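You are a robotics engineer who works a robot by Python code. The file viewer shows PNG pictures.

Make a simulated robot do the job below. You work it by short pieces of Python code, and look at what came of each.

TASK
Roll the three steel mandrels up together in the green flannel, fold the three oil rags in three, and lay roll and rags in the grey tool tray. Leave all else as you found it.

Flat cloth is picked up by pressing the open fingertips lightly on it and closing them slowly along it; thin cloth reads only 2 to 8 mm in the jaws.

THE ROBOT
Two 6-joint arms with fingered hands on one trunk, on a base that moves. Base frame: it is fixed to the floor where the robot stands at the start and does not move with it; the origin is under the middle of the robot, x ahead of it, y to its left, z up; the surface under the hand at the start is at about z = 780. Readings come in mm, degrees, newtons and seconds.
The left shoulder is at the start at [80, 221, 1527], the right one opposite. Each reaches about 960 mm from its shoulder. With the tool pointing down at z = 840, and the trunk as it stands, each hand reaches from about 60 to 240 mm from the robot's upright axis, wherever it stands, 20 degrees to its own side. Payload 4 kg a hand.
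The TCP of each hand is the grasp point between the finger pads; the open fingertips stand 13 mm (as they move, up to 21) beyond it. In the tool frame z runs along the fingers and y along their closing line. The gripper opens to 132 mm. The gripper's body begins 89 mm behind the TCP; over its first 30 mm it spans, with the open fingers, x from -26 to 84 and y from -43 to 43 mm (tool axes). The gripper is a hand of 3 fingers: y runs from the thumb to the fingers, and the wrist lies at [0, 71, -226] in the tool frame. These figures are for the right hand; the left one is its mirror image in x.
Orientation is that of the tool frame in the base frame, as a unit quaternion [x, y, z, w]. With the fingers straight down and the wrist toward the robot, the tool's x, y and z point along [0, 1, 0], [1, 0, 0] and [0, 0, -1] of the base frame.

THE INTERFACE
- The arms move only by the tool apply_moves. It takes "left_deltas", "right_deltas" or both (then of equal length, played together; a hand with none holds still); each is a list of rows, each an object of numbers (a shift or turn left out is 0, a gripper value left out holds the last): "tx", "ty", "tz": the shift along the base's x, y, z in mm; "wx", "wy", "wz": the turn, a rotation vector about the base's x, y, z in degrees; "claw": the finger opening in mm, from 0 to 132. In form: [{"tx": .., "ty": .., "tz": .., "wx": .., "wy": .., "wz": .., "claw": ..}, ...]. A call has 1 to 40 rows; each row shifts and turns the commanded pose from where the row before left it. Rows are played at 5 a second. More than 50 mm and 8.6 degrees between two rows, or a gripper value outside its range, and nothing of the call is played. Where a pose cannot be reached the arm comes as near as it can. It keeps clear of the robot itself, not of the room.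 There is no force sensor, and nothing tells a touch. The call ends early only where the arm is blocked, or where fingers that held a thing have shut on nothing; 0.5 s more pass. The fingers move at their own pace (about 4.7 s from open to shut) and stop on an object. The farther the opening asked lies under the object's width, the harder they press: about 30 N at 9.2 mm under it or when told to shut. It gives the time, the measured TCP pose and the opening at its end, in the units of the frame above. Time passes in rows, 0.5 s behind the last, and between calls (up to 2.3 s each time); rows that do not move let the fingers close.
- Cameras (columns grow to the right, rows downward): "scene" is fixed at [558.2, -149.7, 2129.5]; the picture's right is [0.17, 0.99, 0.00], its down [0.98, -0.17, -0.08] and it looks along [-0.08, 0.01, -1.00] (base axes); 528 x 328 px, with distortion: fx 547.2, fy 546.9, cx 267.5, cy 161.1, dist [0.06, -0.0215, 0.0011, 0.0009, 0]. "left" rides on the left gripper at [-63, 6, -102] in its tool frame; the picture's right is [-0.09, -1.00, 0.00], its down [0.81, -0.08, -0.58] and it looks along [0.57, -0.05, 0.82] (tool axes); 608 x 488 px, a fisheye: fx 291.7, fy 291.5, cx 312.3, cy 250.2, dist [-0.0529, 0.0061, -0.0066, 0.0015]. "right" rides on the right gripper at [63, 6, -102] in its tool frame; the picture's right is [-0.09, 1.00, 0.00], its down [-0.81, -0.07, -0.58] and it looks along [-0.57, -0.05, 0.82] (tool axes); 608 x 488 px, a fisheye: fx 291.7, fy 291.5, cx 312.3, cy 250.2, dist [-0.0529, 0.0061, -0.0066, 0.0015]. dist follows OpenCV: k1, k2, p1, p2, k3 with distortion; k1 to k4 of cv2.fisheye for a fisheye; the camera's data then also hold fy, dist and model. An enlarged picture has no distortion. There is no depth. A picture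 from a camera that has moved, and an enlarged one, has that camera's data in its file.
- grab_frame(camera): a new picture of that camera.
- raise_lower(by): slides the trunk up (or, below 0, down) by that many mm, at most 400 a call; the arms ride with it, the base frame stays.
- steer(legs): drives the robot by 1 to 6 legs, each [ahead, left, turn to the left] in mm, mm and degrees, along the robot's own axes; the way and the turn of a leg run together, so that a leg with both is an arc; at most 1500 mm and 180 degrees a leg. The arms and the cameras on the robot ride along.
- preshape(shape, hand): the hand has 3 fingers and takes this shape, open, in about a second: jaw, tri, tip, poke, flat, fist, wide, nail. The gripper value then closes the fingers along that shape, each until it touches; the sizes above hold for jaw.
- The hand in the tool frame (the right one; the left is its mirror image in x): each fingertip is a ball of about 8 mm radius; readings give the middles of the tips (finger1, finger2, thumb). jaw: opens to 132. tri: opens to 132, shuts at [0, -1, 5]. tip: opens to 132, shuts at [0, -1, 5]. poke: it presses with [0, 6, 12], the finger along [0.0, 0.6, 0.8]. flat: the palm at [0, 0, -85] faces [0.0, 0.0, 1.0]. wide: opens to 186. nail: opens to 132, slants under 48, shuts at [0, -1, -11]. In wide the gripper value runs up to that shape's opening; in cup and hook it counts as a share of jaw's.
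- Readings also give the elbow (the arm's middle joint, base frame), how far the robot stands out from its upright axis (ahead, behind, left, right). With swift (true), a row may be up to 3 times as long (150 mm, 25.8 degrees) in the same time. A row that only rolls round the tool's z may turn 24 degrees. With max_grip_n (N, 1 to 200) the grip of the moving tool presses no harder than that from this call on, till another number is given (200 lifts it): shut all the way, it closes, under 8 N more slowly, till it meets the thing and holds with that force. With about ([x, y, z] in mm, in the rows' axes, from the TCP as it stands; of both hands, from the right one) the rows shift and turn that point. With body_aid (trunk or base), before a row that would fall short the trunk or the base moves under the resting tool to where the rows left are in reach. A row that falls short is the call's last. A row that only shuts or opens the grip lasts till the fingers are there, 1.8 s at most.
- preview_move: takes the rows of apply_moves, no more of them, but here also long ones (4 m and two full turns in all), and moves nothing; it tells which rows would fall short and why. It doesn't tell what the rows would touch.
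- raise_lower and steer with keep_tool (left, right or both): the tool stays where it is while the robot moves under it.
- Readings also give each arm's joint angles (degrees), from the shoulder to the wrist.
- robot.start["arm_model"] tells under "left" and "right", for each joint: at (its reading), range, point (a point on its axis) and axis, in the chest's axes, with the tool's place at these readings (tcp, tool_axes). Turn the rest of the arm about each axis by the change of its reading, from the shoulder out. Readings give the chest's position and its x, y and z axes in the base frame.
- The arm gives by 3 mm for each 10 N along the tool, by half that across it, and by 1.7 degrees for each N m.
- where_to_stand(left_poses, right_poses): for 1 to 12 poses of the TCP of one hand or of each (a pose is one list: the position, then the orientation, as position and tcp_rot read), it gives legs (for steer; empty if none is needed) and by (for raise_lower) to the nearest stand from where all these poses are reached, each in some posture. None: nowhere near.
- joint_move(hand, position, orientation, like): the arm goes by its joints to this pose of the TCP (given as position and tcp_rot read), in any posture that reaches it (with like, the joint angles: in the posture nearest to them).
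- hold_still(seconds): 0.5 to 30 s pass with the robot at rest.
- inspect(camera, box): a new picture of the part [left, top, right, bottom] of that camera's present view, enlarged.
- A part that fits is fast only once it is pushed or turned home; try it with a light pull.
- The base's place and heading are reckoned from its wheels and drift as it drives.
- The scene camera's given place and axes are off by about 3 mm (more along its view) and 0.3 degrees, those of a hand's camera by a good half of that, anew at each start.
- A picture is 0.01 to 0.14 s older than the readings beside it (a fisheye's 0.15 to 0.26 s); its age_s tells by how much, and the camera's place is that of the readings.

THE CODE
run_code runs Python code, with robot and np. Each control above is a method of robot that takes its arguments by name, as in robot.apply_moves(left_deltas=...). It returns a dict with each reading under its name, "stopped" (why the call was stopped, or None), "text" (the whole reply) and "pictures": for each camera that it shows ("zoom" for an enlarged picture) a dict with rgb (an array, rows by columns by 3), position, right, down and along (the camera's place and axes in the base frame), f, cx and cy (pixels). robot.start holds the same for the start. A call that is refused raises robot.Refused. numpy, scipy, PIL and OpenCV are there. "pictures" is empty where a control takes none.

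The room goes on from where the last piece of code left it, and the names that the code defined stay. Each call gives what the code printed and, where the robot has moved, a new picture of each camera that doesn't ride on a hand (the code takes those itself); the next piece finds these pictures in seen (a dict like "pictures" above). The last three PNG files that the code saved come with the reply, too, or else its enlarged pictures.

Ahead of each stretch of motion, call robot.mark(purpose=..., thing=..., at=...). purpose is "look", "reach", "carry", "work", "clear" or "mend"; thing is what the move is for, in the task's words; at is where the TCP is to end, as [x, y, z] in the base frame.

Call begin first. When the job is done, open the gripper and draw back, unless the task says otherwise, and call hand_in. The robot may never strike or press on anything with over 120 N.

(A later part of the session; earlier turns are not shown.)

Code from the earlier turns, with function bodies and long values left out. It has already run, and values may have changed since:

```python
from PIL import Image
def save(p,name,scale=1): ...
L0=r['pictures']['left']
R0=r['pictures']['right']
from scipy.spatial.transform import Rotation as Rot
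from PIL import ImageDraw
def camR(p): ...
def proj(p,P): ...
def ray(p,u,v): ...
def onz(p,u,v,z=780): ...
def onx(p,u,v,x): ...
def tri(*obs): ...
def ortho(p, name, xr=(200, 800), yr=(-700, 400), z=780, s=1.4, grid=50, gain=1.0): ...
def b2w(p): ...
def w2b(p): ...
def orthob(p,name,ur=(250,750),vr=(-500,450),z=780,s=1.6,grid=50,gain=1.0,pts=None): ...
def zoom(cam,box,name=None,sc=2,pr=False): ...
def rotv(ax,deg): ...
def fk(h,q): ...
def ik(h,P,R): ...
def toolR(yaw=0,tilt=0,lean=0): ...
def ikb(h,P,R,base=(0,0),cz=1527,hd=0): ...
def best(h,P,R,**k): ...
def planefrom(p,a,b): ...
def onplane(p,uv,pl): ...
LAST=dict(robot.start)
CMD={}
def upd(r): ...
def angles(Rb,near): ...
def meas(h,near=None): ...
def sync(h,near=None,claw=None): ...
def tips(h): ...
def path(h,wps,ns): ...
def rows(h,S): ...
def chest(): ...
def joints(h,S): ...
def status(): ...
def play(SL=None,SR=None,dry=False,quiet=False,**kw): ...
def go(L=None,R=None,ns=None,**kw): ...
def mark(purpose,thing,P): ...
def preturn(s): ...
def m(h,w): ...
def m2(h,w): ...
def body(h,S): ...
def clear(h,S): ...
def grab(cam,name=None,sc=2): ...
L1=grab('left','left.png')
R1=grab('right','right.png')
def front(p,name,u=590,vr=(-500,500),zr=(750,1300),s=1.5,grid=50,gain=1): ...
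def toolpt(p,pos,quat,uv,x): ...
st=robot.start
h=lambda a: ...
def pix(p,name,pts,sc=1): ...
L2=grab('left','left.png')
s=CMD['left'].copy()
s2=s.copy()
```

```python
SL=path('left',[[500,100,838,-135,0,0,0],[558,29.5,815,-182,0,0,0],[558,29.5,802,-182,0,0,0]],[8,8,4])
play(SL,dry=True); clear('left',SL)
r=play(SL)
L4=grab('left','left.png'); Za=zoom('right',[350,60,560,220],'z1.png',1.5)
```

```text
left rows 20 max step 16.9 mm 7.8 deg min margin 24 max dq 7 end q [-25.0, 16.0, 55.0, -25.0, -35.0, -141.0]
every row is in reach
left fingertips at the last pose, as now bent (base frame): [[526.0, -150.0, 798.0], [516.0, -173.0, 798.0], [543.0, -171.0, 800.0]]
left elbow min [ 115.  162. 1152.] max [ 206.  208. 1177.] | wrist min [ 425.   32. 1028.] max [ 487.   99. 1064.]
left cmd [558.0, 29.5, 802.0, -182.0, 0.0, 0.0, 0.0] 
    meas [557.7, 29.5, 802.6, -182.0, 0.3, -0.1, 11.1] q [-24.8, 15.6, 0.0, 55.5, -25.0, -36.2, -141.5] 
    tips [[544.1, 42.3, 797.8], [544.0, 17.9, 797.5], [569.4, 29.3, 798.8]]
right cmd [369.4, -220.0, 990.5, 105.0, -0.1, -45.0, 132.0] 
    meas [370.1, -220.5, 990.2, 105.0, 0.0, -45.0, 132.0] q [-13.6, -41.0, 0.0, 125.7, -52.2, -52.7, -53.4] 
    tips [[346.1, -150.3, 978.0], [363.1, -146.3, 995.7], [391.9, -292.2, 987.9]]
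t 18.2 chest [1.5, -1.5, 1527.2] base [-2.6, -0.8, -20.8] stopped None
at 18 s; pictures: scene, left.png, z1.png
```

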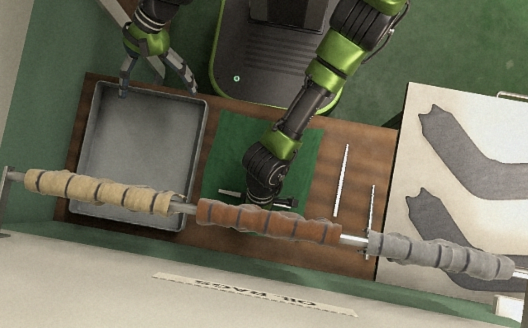

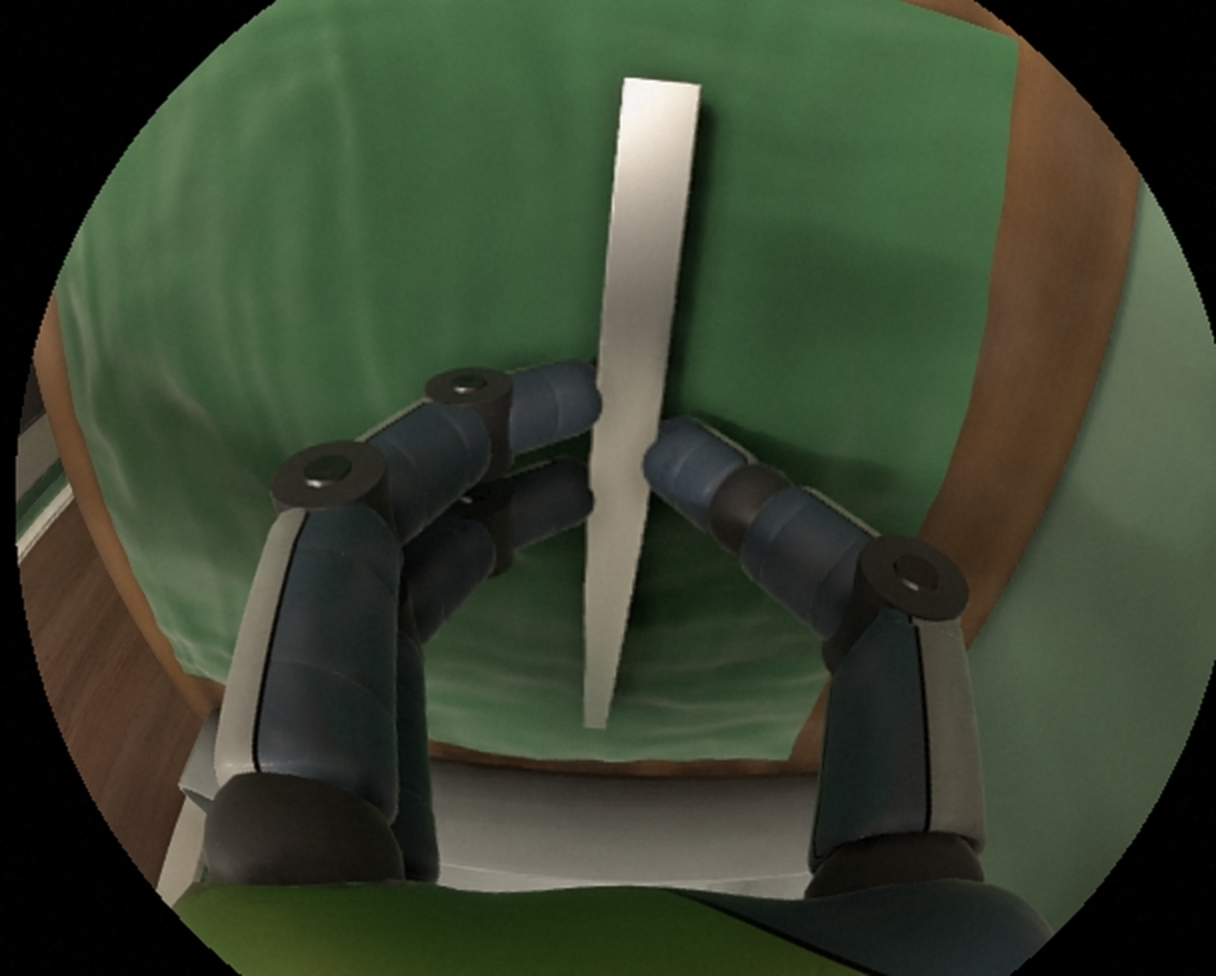

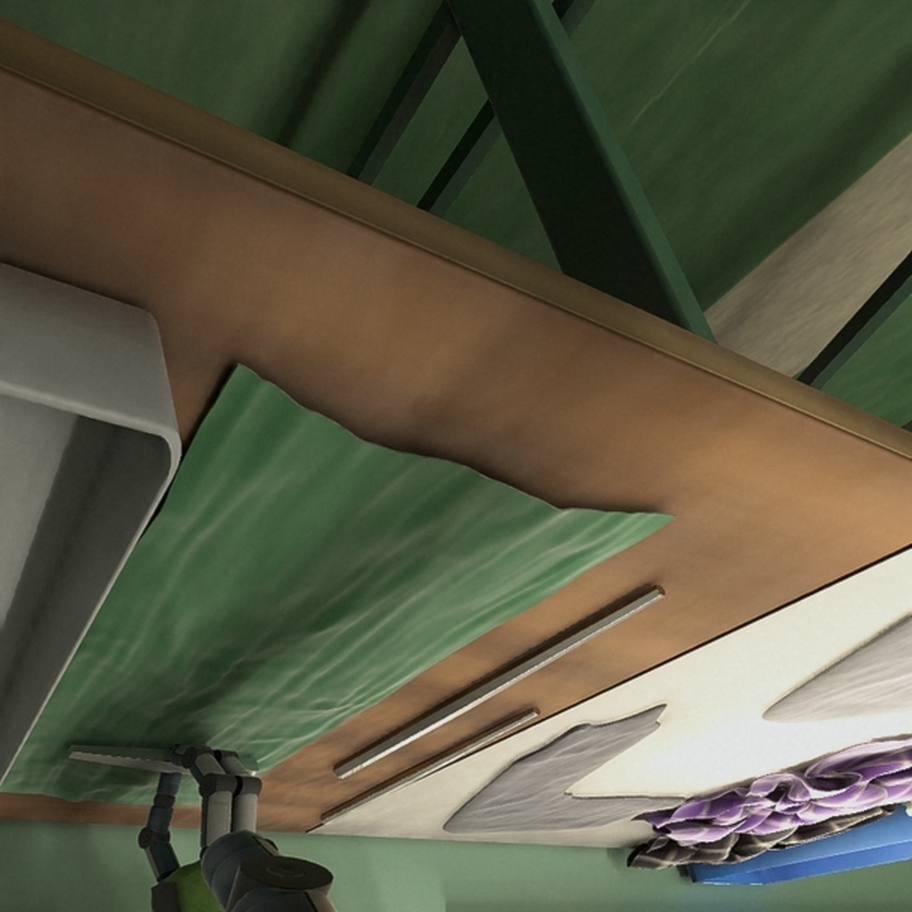

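```python
s=CMD['left'].copy(); s[2]=799; s2=s.copy(); s2[6]=24
r=play([s,s,s2,s2])
L5=grab('left')
mark('reach','hexagonal steel mandrel',[491,216.5,794])
SL=path('left',[[552,35,835,-178,0,0,26],[510,130,850,-135,0,0,26],[491,216.5,830,-90.8,0,0,26]],[4,7,8])
clear('left',SL); r=play(SL)
L6=grab('left','left.png'); orthob(L6,'o1.png',ur=(370,690),vr=(-120,340),z=793,s=3,grid=20);
Zf=zoom('scene',[185,95,400,250]); orthob(Zf,'o3.png',ur=(310,720),vr=(-150,360),s=2.8,grid=20,gain=1.3);
```

```text
left cmd [558.0, 29.5, 799.0, -182.0, 0.0, 0.0, 24.0] 
    meas [558.1, 29.7, 799.4, -182.0, 0.3, -0.1, 25.4] q [-24.8, 16.0, 0.0, 54.3, -25.4, -35.5, -141.0] 
    tips [[538.5, 42.4, 793.6], [538.0, 18.4, 794.4], [578.8, 28.8, 795.7]]
right cmd [369.4, -220.0, 990.5, 105.0, -0.1, -45.0, 132.0] 
    meas [370.2, -220.6, 990.0, 104.9, 0.0, -44.9, 132.0] q [-13.6, -40.9, 0.0, 125.7, -52.2, -52.7, -53.5] 
    tips [[346.2, -150.4, 977.8], [363.2, -146.4, 995.4], [392.0, -292.3, 987.7]]
t 19.8 chest [1.3, -1.5, 1527.2] base [-2.6, -0.8, -20.8] stopped None
left elbow min [ 146.  163. 1157.] max [ 204.  204. 1176.] | wrist min [ 459.   32. 1030.] max [ 490.  146. 1076.]
left cmd [491.0, 216.5, 830.0, -90.8, 0.0, 0.0, 26.0] 
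    meas [491.1, 216.6, 830.3, -90.8, 0.3, 0.2, 27.0] q [-10.1, 7.5, 0.0, 71.3, -39.2, -87.1, -75.5] 
    tips [[478.6, 195.8, 826.0], [502.5, 194.9, 824.9], [491.5, 238.6, 826.4]]
right cmd [369.4, -220.0, 990.5, 105.0, -0.1, -45.0, 132.0] 
    meas [370.0, -220.1, 990.2, 105.0, -0.1, -44.9, 132.0] q [-13.6, -40.9, 0.0, 125.7, -52.2, -52.7, -53.5] 
    tips [[346.0, -150.0, 977.8], [363.0, -145.9, 995.4], [391.9, -291.8, 988.1]]
t 24.0 chest [1.4, -0.9, 1527.2] base [-2.6, -0.8, -20.8] stopped None
at 24 s; pictures: scene, left.png, o1.png, o3.png
```

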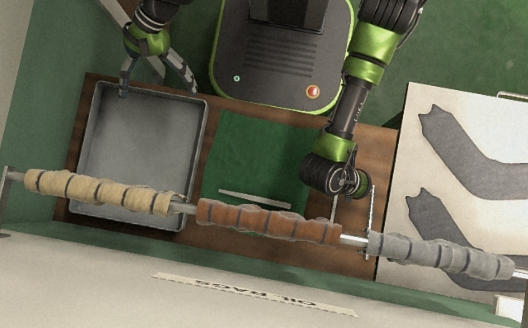

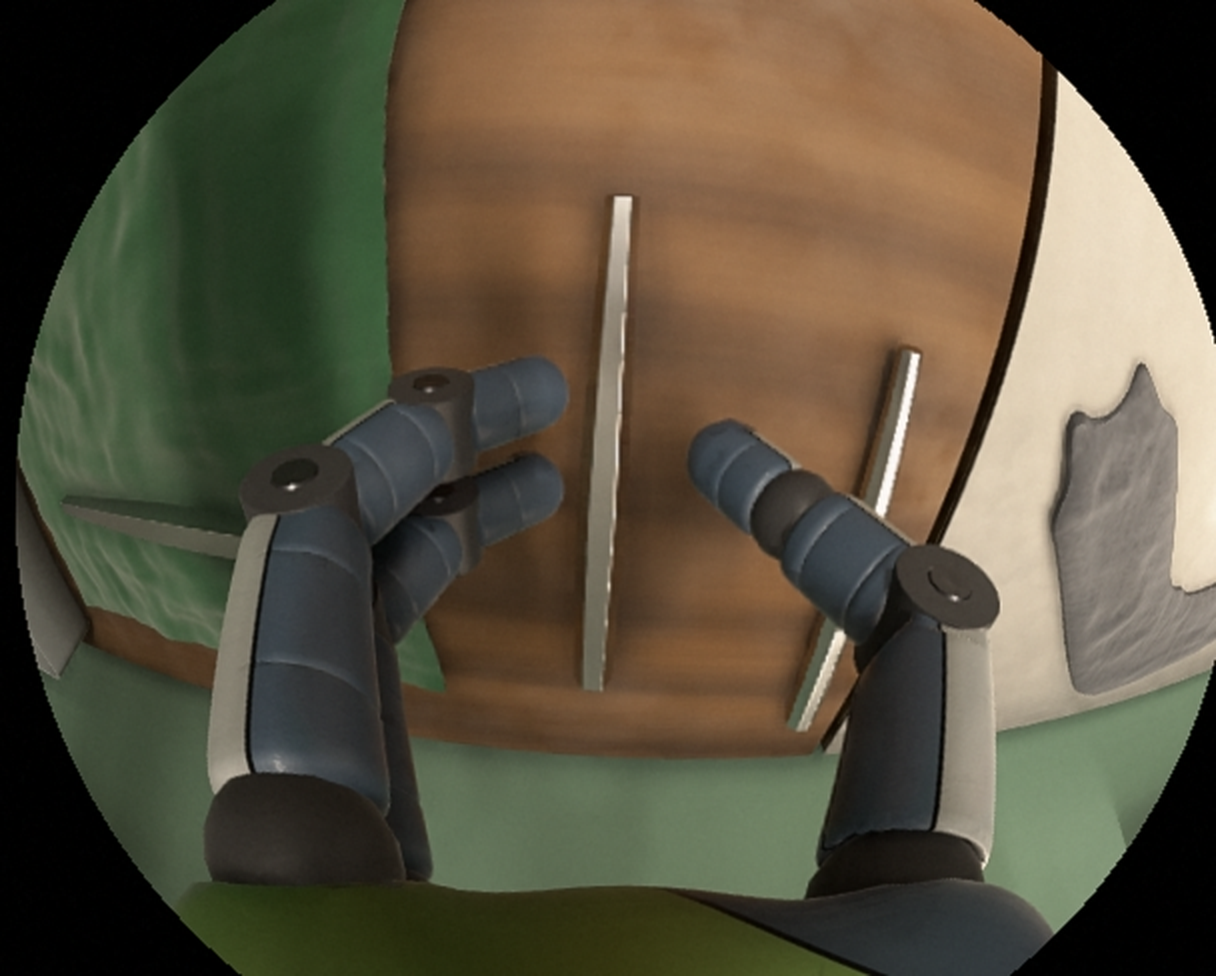

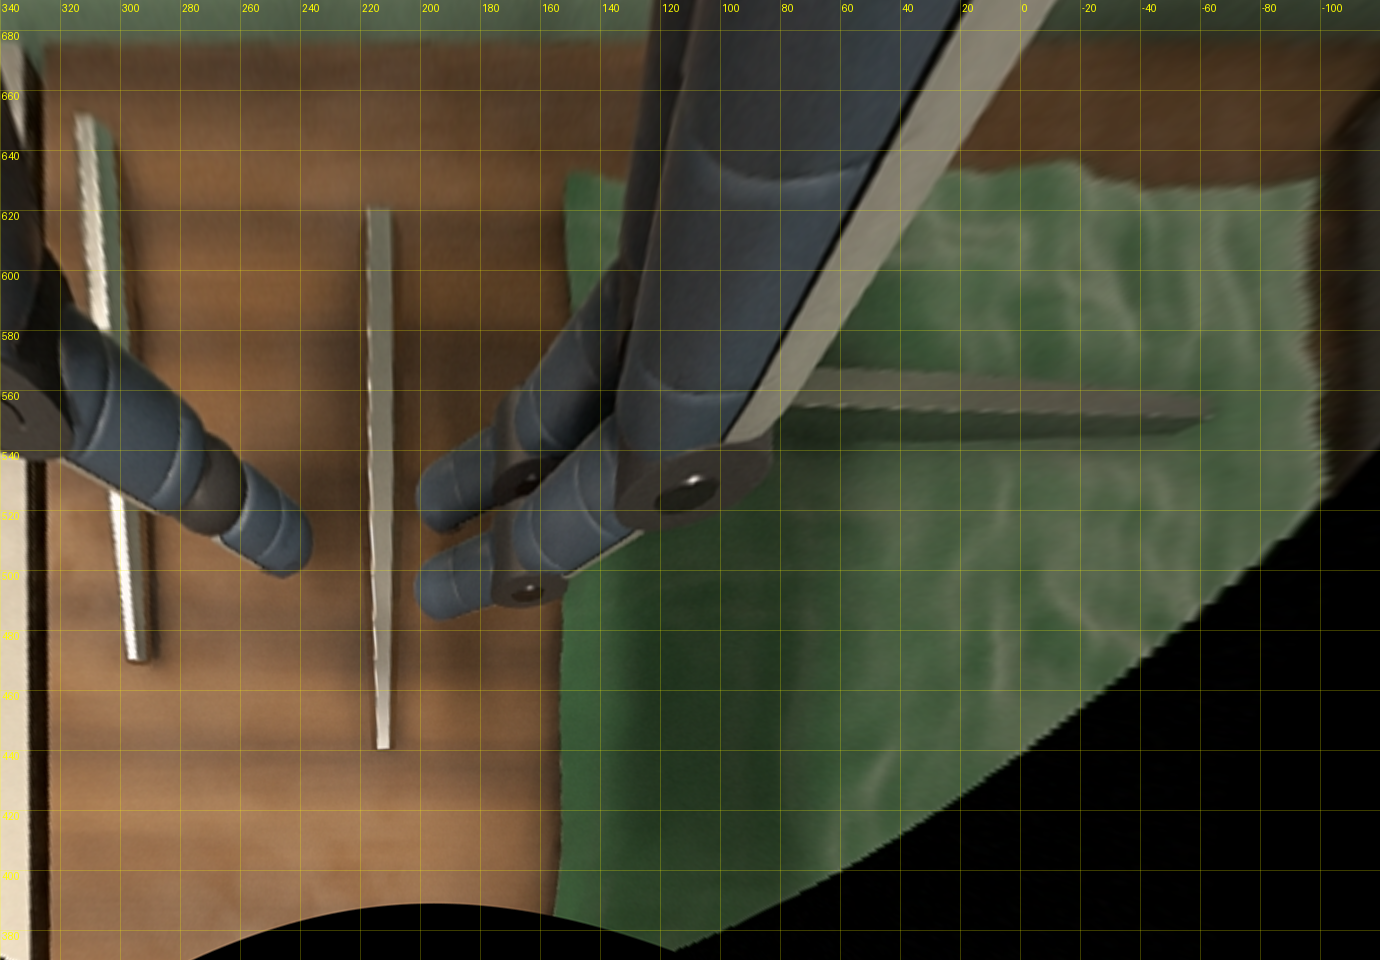

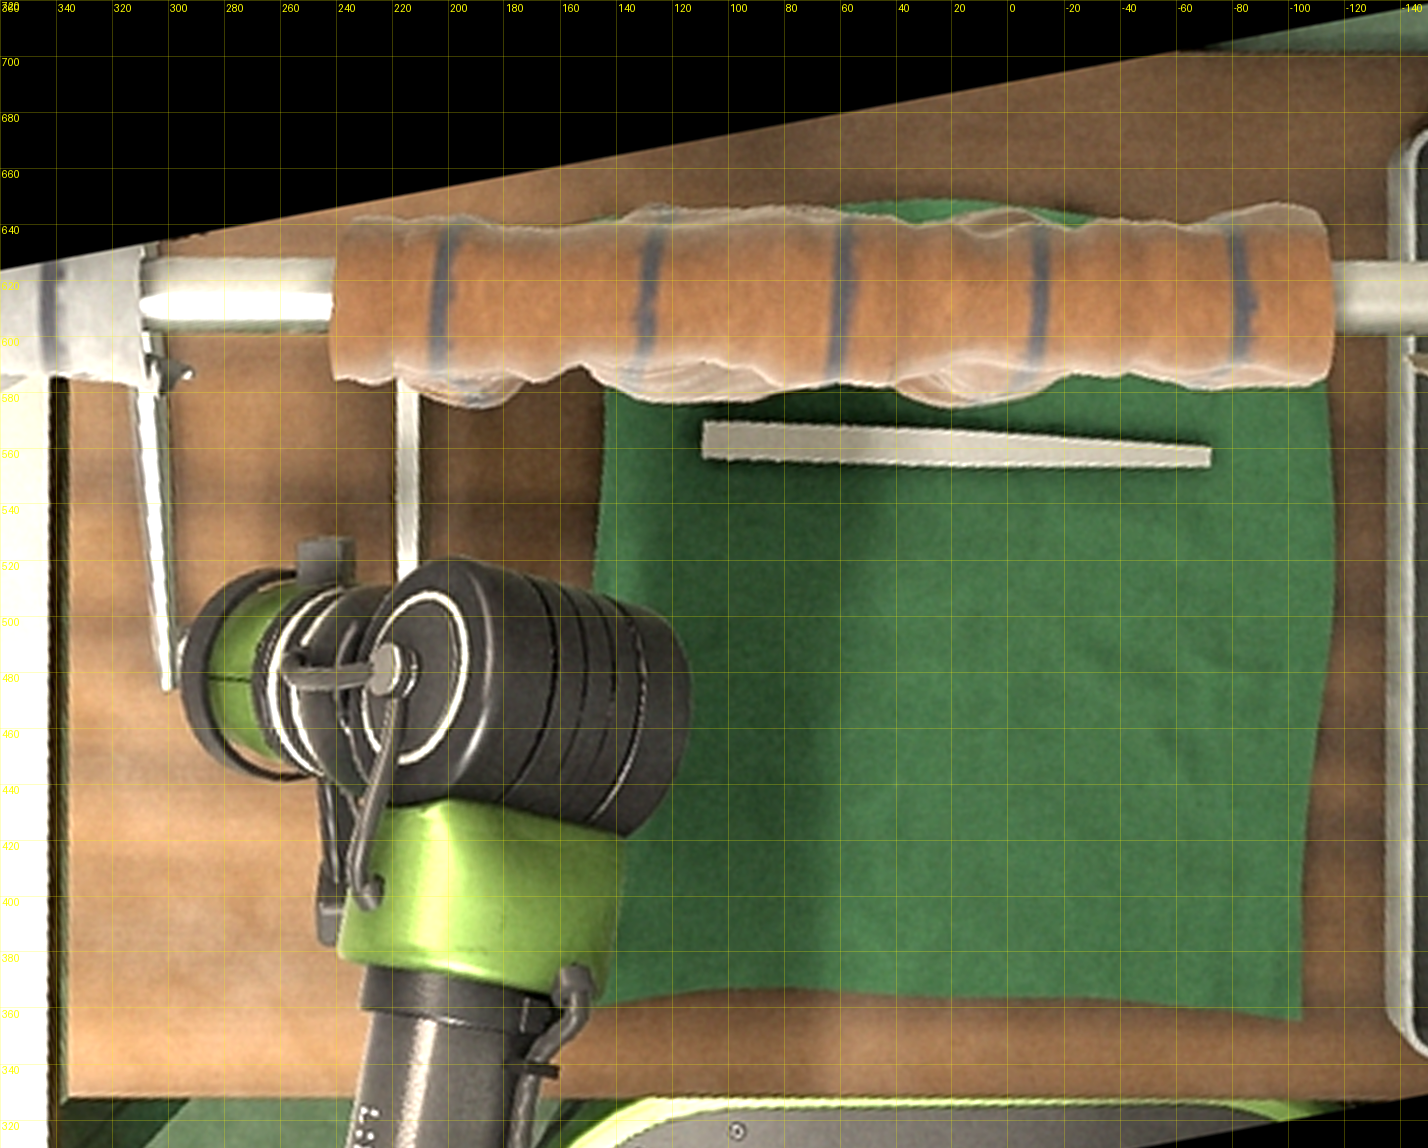

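```python
mark('reach','hexagonal steel mandrel',[544,213,794.5])
SL=path('left',[[535,213.3,813,-90,0,3,26],[544,213.3,794.5,-89.8,0,4,26]],[4,4])
clear('left',SL); r=play(SL)
L7=grab('left'); orthob(L7,'o1.png',ur=(420,690),vr=(140,340),z=793,s=3.6,grid=20);
orthob(L5,'o2.png',ur=(480,680),vr=(-120,160),z=798,s=4,grid=20);
```

```text
left elbow min [ 174.  194. 1163.] max [ 230.  203. 1183.] | wrist min [ 495.  143. 1020.] max [ 529.  146. 1054.]
left cmd [544.0, 213.3, 794.5, -89.8, 0.0, 4.0, 26.0] 
    meas [543.9, 213.8, 795.3, -89.9, -0.1, 3.7, 27.3] q [-9.8, 17.7, 0.0, 50.7, -41.2, -77.2, -65.9] 
    tips [[532.0, 192.9, 790.1], [556.0, 192.3, 790.4], [544.2, 235.9, 791.5]]
right cmd [369.4, -220.0, 990.5, 105.0, -0.1, -45.0, 132.0] 
    meas [370.2, -220.2, 990.2, 105.0, -0.1, -45.0, 132.0] q [-13.6, -41.0, 0.0, 125.7, -52.3, -52.7, -53.4] 
    tips [[346.1, -150.0, 977.8], [363.1, -146.0, 995.5], [392.0, -291.9, 988.1]]
t 25.9 chest [1.6, -1.1, 1527.2] base [-2.6, -0.8, -20.8] stopped None
at 26 s; pictures: scene, o1.png, o2.png
```

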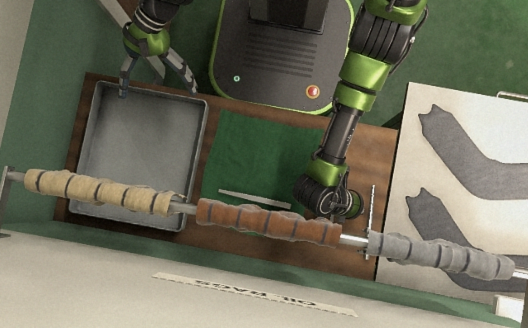

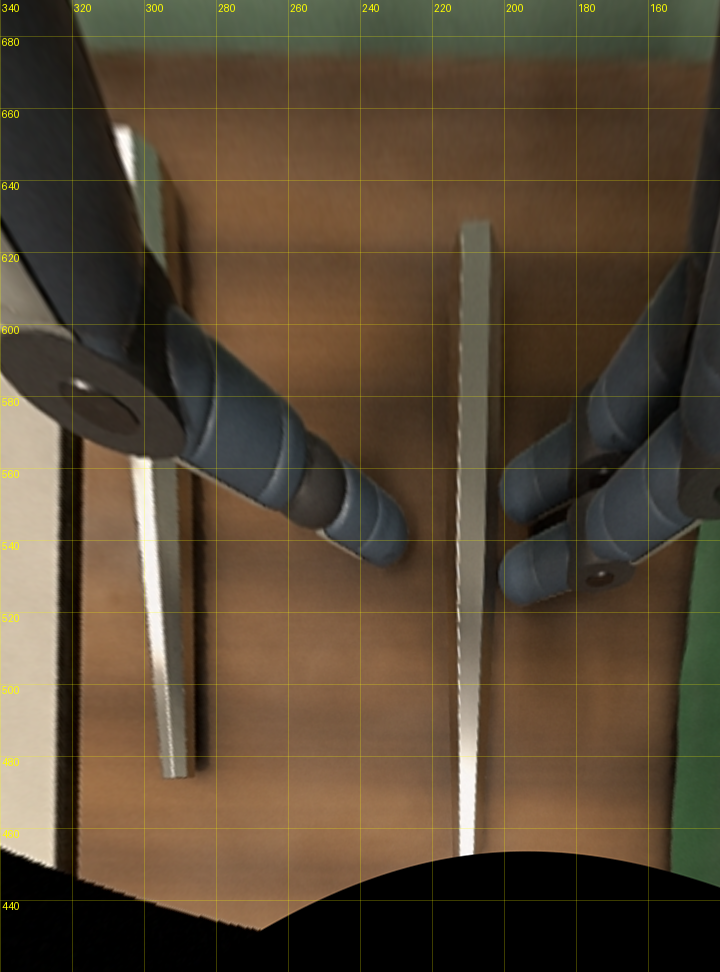

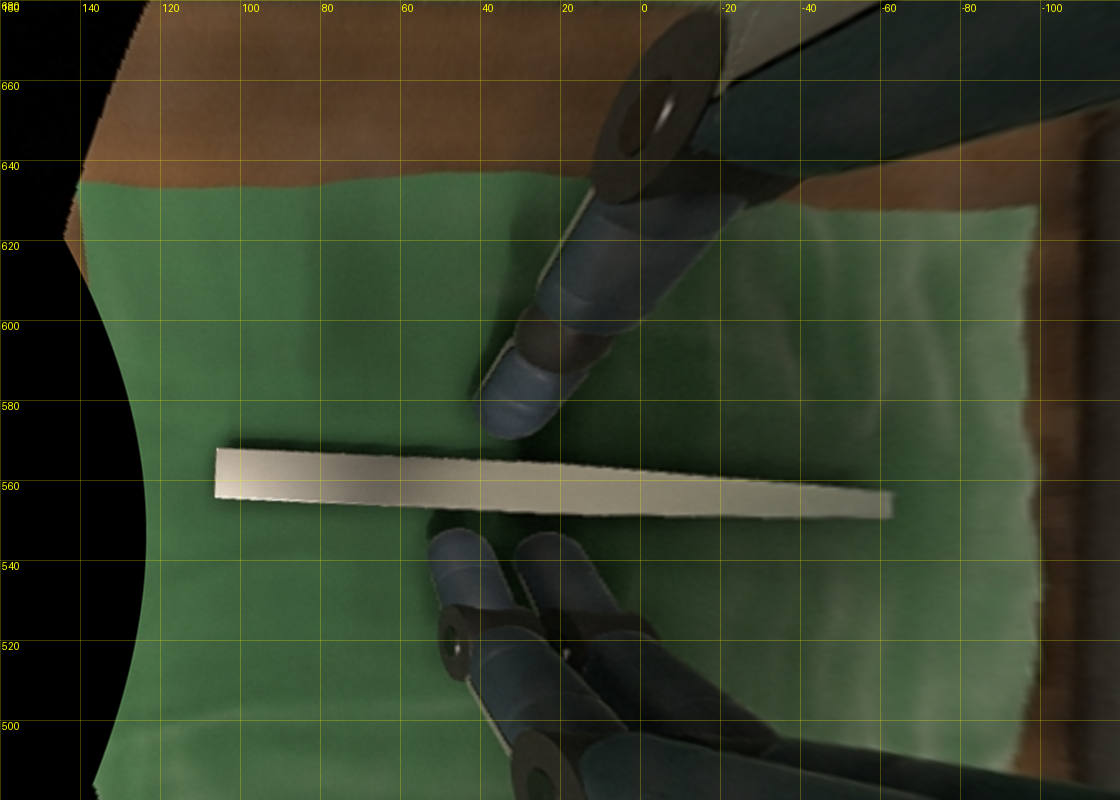

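```python
L7=grab('left'); orthob(L7,'o1.png',ur=(420,690),vr=(140,340),z=793,s=3.6,grid=20);
Za=zoom('right',[460,110,540,170],'z1.png',1.5)
print(robot.grab_frame(camera='left')['text'])
```

```text
taken
at 26 s; pictures: o1.png, z1.png
```

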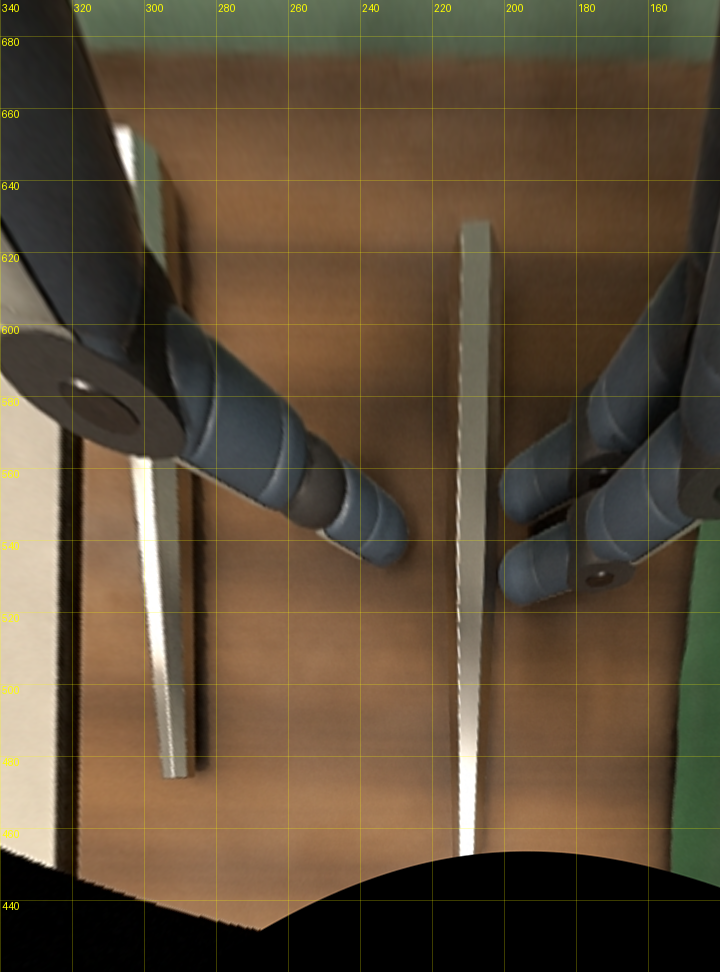

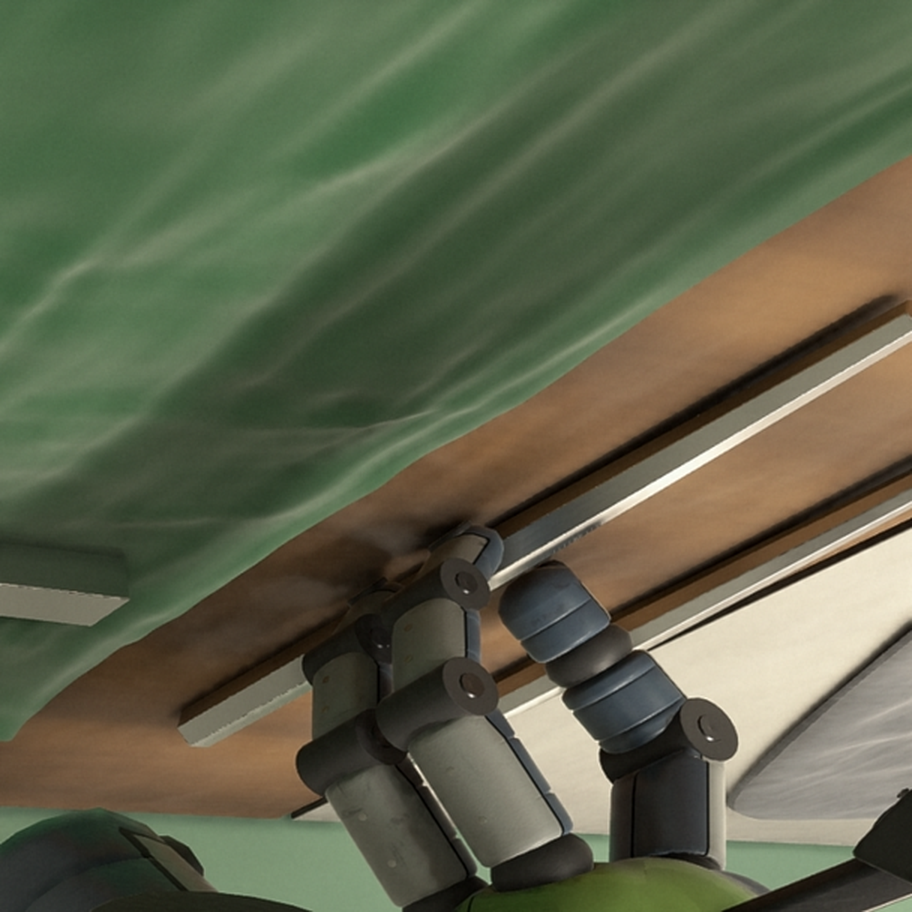

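```python
s=np.array([550,209.5,793.6,-90.5,0,4,26.]); s1=s.copy(); s1[6]=0
r=play([s,s,s1,s1],None,max_grip_n=15)
mark('carry','hexagonal steel mandrel',[539,4,801])
r=go([[535,205,825,-92,0,4,0]],None,[4])
L8=grab('left','left.png')
```

```text
left cmd [550.0, 209.5, 793.6, -90.5, 0.0, 4.0, 0.0] 
    meas [550.8, 209.4, 795.3, -90.4, -0.0, 4.1, 9.2] q [-10.2, 19.0, 0.0, 48.9, -41.4, -76.3, -65.3] 
    tips [[539.1, 196.3, 789.6], [563.3, 198.8, 791.0], [550.2, 223.4, 791.7]]
right cmd [369.4, -220.0, 990.5, 105.0, -0.1, -45.0, 132.0] 
    meas [370.1, -220.3, 990.1, 105.1, -0.0, -45.0, 132.0] q [-13.6, -40.9, 0.0, 125.7, -52.2, -52.7, -53.5] 
    tips [[346.0, -150.2, 977.8], [363.0, -146.1, 995.5], [392.0, -292.0, 987.9]]
t 27.8 chest [1.2, -1.1, 1527.2] base [-2.6, -0.8, -20.8] stopped None
STOPPED stopped in row 4 (left hand): the held thing left the tool; the commanded pose is now the measured one
time_s: 29.3
left_position: [572.8, 6.3, 825.5]
left_tcp_rot: [0.98, -0.194, 0.035, 0.006]
left_opening: 0.0
left_shape: jaw
left_fingertips: [[-12.0, 6.2, 5.5], [12.2, 5.0, 6.5], [0.1, -5.8, 4.0]]
left_joint angles: [-11.0, 12.8, 0.0, 63.3, -40.6, -82.1, -71.4]
left_elbow: [255.0, 116.0, 1170.0]
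right_position: [270.2, -335.4, 990.2]
right_tcp_rot: [0.043, 0.923, -0.019, 0.381]
right_opening: 132.0
right_shape: jaw
right_fingertips: [[12.2, 74.0, 5.1], [-12.6, 73.5, 4.9], [-0.2, -74.9, 3.4]]
right_joint angles: [-13.6, -40.9, 0.0, 125.7, -52.2, -52.7, -53.5]
right_elbow: [-218.0, -209.0, 1219.0]
left joints allow a turn about the tool's z of: [80.0, -260.0]
trunk travel left (down, up): [-780.0, 60.0]
robot x, y, heading: [-2.6, -0.8, -20.8]
stands out: [570.0, 290.0, 300.0, 330.0]
chest position: [1.5, -1.0, 1527.2]
chest axes: [[0.9369, -0.3497, -0.0011], [0.3497, 0.9369, 0.0003], [0.001, -0.0006, 1.0]]
stopped in row 4 (left hand): the held thing left the tool; the commanded pose is now the measured one
left cmd [535.0, 205.0, 825.0, -92.0, 0.0, 4.0, 0.0] 
    meas [534.7, 205.6, 825.5, -92.0, -0.1, 4.1, 0.0] q [-11.0, 12.8, 0.0, 63.3, -40.6, -82.1, -71.4] 
    tips [[522.9, 199.8, 819.2], [547.1, 200.1, 819.9], [535.3, 211.4, 821.5]]
right cmd [369.4, -220.0, 990.5, 105.0, -0.1, -45.0, 132.0] 
    meas [370.2, -220.2, 990.2, 105.0, -0.1, -44.9, 132.0] q [-13.6, -40.9, 0.0, 125.7, -52.2, -52.7, -53.5] 
    tips [[346.1, -150.0, 977.8], [363.1, -146.0, 995.4], [392.0, -291.9, 988.1]]
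t 29.3 chest [1.5, -1.0, 1527.2] base [-2.6, -0.8, -20.8] stopped stopped in row 4 (left hand): the held thing left the tool; the commanded pose is now the measured one
at 30 s; pictures: scene, left.png
```

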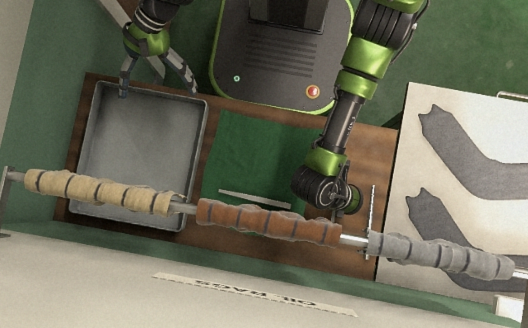

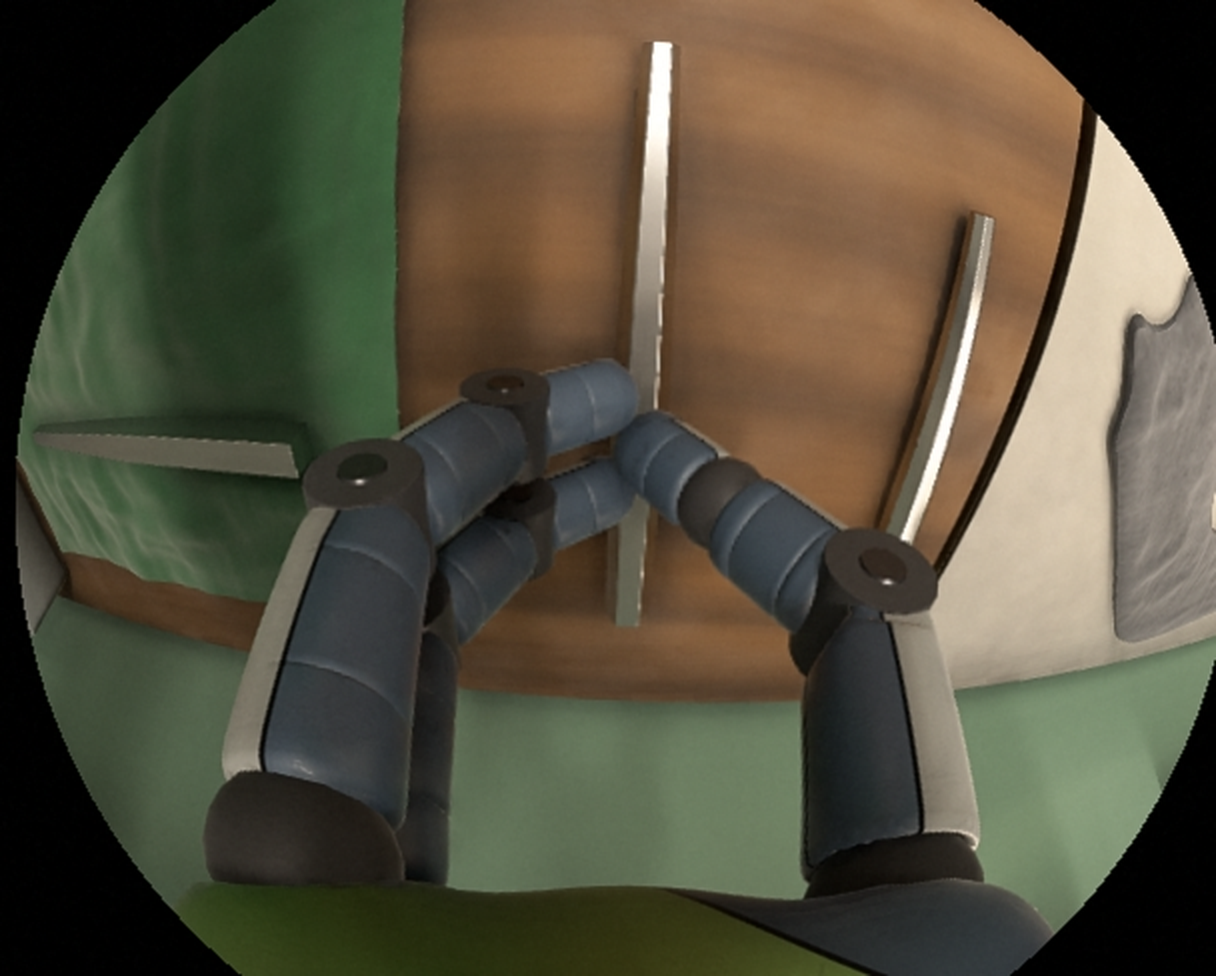

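```python
L8=grab('left'); orthob(L8,'o1.png',ur=(420,690),vr=(140,340),z=793,s=3.6,grid=20);
mark('mend','hexagonal steel mandrel',[550,209,800])
r=robot.preshape(shape='nail',hand='left'); upd(r); print(r['text'][:400])
sync('left',claw=LAST['left_opening']); status()
L9=grab('left','left.png')
```

```text
time_s: 32.8
left_position: [572.8, 6.4, 825.4]
left_tcp_rot: [0.98, -0.194, 0.034, 0.006]
left_opening: 131.5
left_shape: nail
left_fingertips: [[-12.2, 66.5, 8.6], [11.6, 66.2, 8.0], [-0.3, -71.0, 6.1]]
left_joint angles: [-11.0, 12.8, 0.0, 63.3, -40.6, -82.1, -71.4]
left_elbow: [255.0, 116.0, 1170.0]
right_position: [270.2, -335.5, 990.2]
right_tcp_rot: [0.043, 0.923, -0.019, 0.381]
right_openi
left cmd [534.6, 205.7, 825.4, -92.0, -0.1, 4.0, 131.5] 
    meas [534.6, 205.7, 825.4, -92.0, -0.1, 4.0, 131.5] q [-11.0, 12.8, 0.0, 63.3, -40.6, -82.1, -71.4] 
    tips [[520.8, 139.6, 815.9], [544.5, 139.1, 818.1], [537.2, 276.6, 819.4]]
right cmd [369.4, -220.0, 990.5, 105.0, -0.1, -45.0, 132.0] 
    meas [370.2, -220.3, 990.2, 105.0, -0.1, -44.9, 132.0] q [-13.6, -40.9, 0.0, 125.7, -52.2, -52.7, -53.5] 
    tips [[346.2, -150.1, 977.8], [363.1, -146.1, 995.4], [392.1, -292.0, 988.1]]
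t 32.8 chest [1.5, -1.0, 1527.2] base [-2.6, -0.8, -20.8] stopped None
at 33 s; pictures: scene, o1.png, left.png
```

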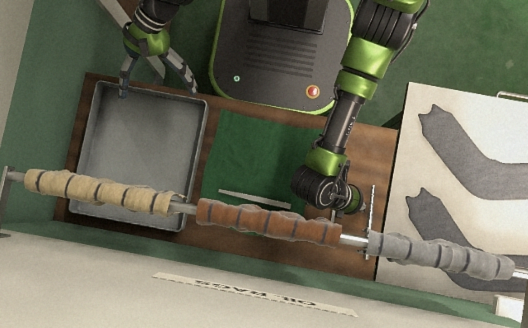

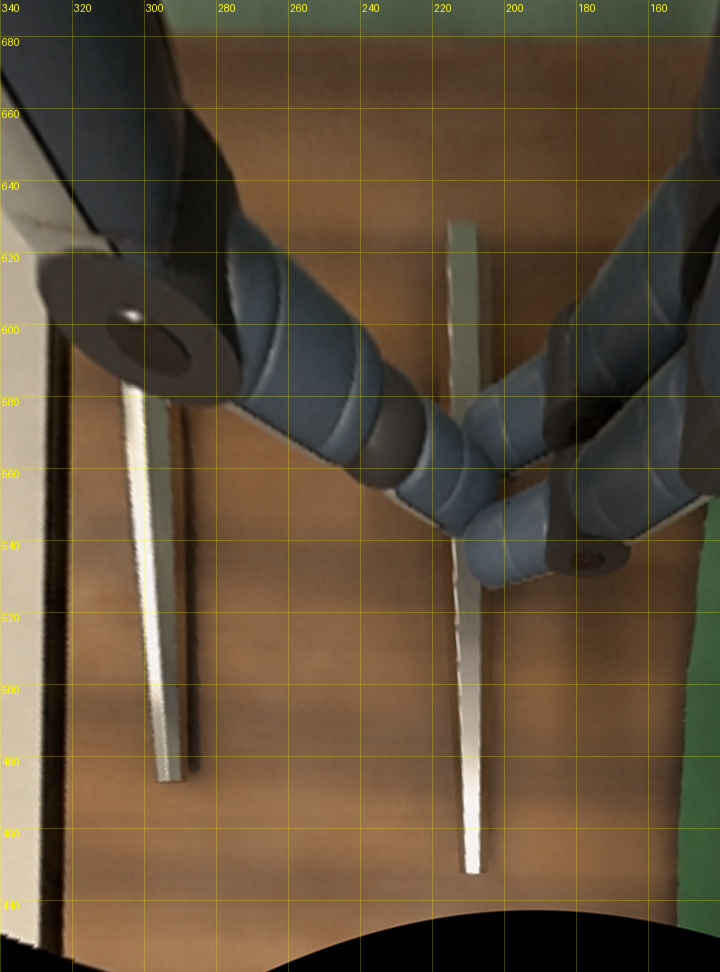

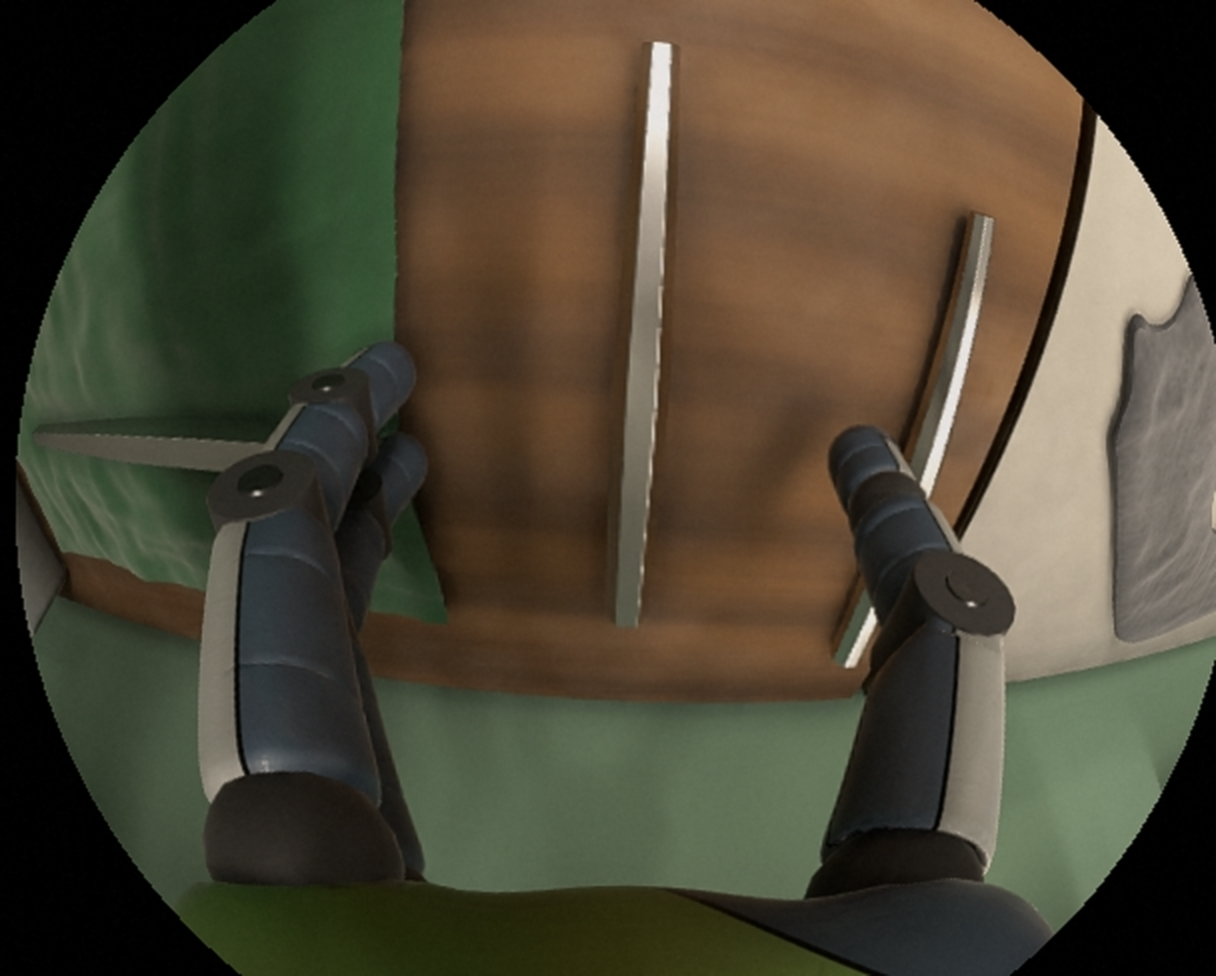

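```python
SL=path('left',[[551,210.4,820,-89.2,0,1.5,28]],[8]); SL[:,6]=28
SL=np.vstack([SL]+[SL[-1]]*8)
r=play(SL); print(LAST['left_fingertips'])
L9=grab('left','left.png'); Za=zoom('right',[470,110,550,180],'z1.png',1.5)
```

```text
left cmd [551.0, 210.4, 820.0, -89.2, 0.0, 1.5, 28.0] 
    meas [550.4, 210.3, 820.3, -89.1, 0.1, 1.5, 27.3] q [-9.8, 18.6, 0.0, 54.3, -39.7, -82.4, -69.8] 
    tips [[538.5, 187.6, 830.6], [561.7, 188.8, 831.4], [549.6, 233.8, 832.2]]
right cmd [369.4, -220.0, 990.5, 105.0, -0.1, -45.0, 132.0] 
    meas [370.1, -220.2, 990.2, 105.0, -0.1, -44.9, 132.0] q [-13.6, -41.0, 0.0, 125.7, -52.2, -52.7, -53.4] 
    tips [[346.0, -150.1, 977.8], [363.0, -146.0, 995.4], [391.9, -291.9, 988.1]]
t 36.2 chest [1.7, -1.1, 1527.2] base [-2.6, -0.8, -20.8] stopped None
[[-12.0, 22.5, -10.6], [11.2, 21.6, -10.8], [-0.1, -23.5, -11.9]]
at 36 s; pictures: scene, left.png, z1.png
```

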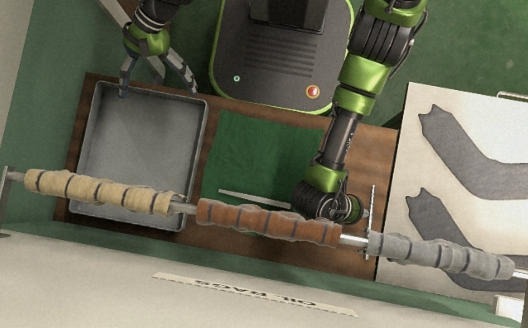

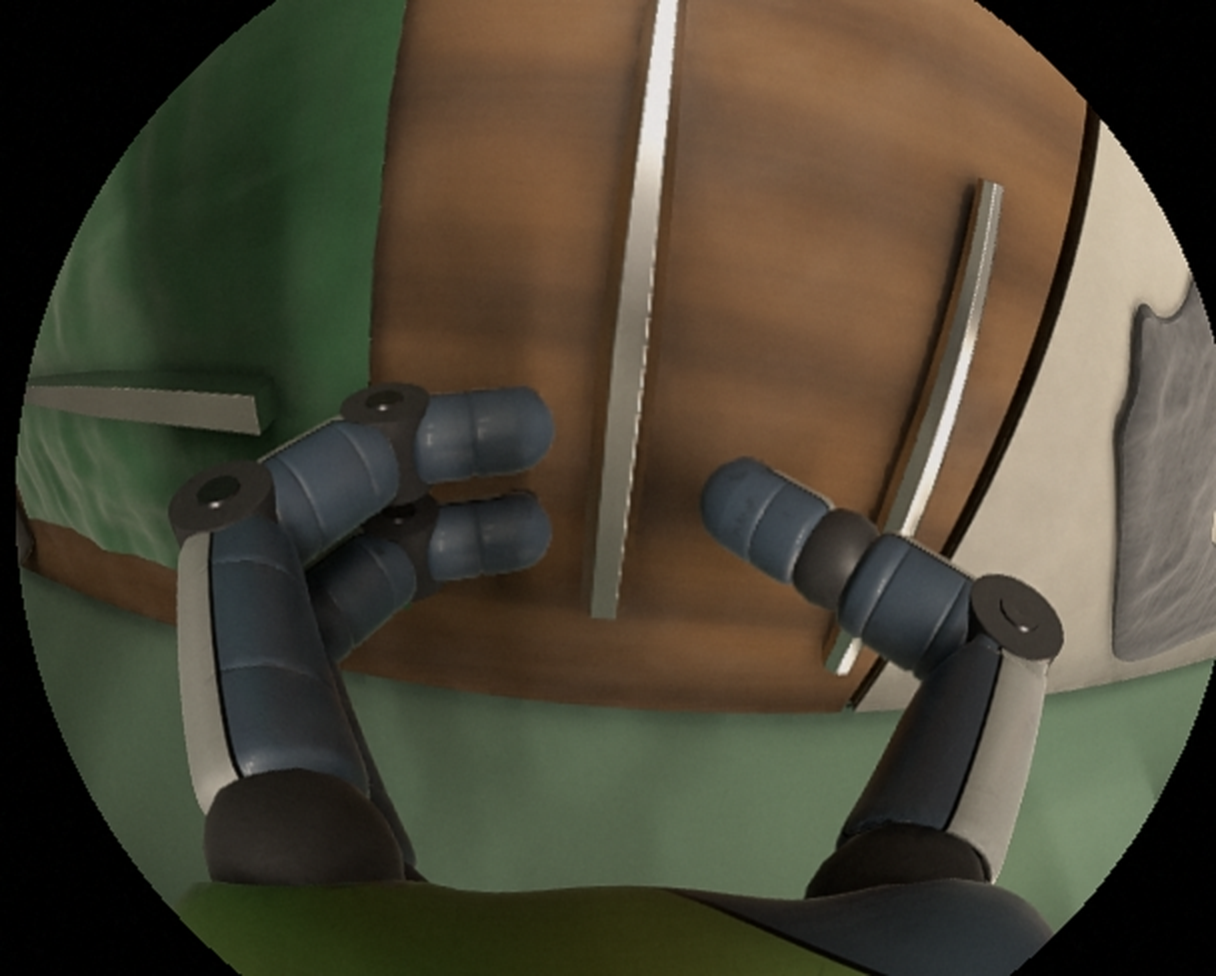

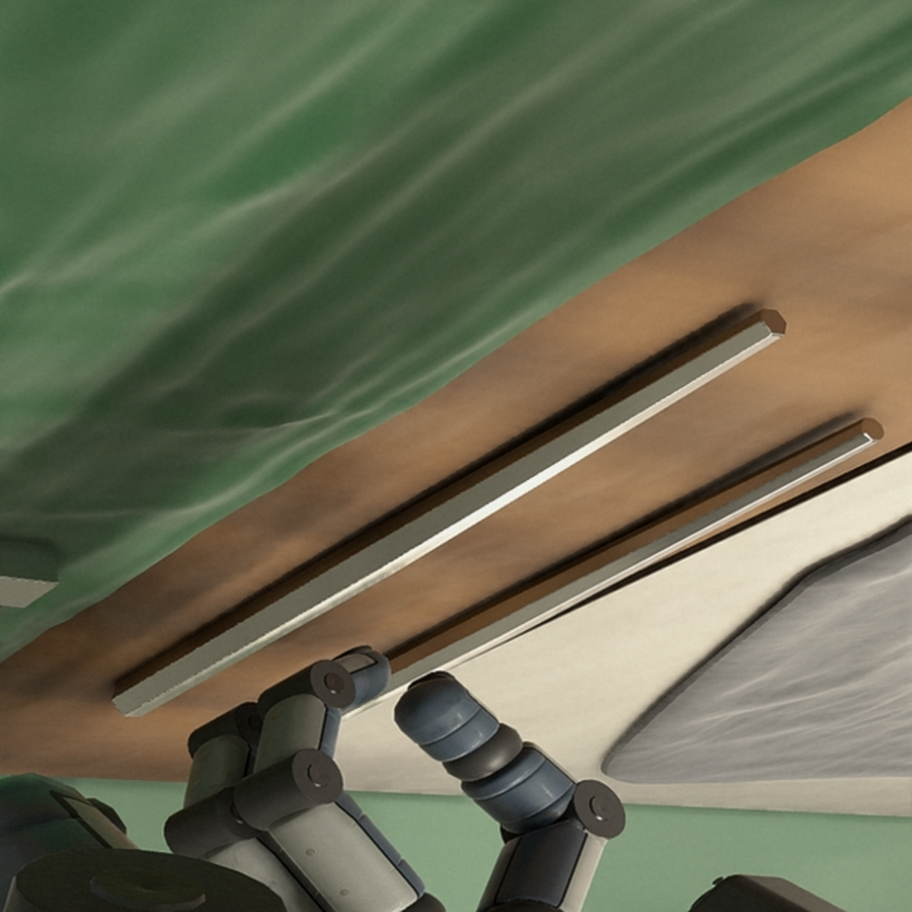

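```python
SL=path('left',[[552.5,210.6,776,-89.2,1.5,1,26]],[6])
r=play(SL)
s1=CMD['left'].copy(); s1[6]=0
r=play([s1,s1],None,max_grip_n=8); print(LAST['left_fingertips'])
L9=grab('left','left.png'); Za=zoom('right',[480,115,540,165],'z1.png',1.5)
```

```text
left cmd [552.5, 210.6, 776.0, -89.2, 1.5, 1.0, 26.0] 
    meas [552.1, 210.9, 778.2, -89.1, 1.1, 1.0, 25.9] q [-9.1, 25.0, 0.0, 36.1, -40.4, -73.1, -63.1] 
    tips [[540.7, 190.6, 788.3], [564.2, 190.4, 789.5], [551.3, 231.9, 791.2]]
right cmd [369.4, -220.0, 990.5, 105.0, -0.1, -45.0, 132.0] 
    meas [369.7, -220.4, 990.2, 105.0, -0.1, -45.0, 132.0] q [-13.6, -40.9, 0.0, 125.7, -52.2, -52.7, -53.4] 
    tips [[345.7, -150.2, 977.8], [362.6, -146.1, 995.5], [391.6, -292.0, 988.1]]
t 38.0 chest [0.8, -1.0, 1527.2] base [-2.6, -0.8, -20.8] stopped None
left cmd [552.5, 210.6, 776.0, -89.2, 1.5, 1.0, 0.0] 
    meas [553.0, 210.7, 777.9, -89.1, 1.2, 1.1, 12.2] q [-9.1, 25.1, 0.0, 36.1, -40.4, -72.9, -63.1] 
    tips [[540.9, 197.0, 788.9], [565.5, 197.6, 789.4], [553.0, 225.9, 790.5]]
right cmd [369.4, -220.0, 990.5, 105.0, -0.1, -45.0, 132.0] 
    meas [370.1, -220.2, 990.2, 105.0, -0.1, -45.0, 132.0] q [-13.6, -40.9, 0.0, 125.7, -52.2, -52.7, -53.5] 
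    tips [[346.1, -150.1, 977.8], [363.0, -146.0, 995.5], [391.9, -291.9, 988.1]]
t 39.6 chest [1.3, -1.0, 1527.2] base [-2.6, -0.8, -20.8] stopped None
[[-12.1, 13.7, -11.0], [12.5, 13.5, -11.0], [0.5, -14.9, -12.9]]
at 40 s; pictures: scene, left.png, z1.png
```

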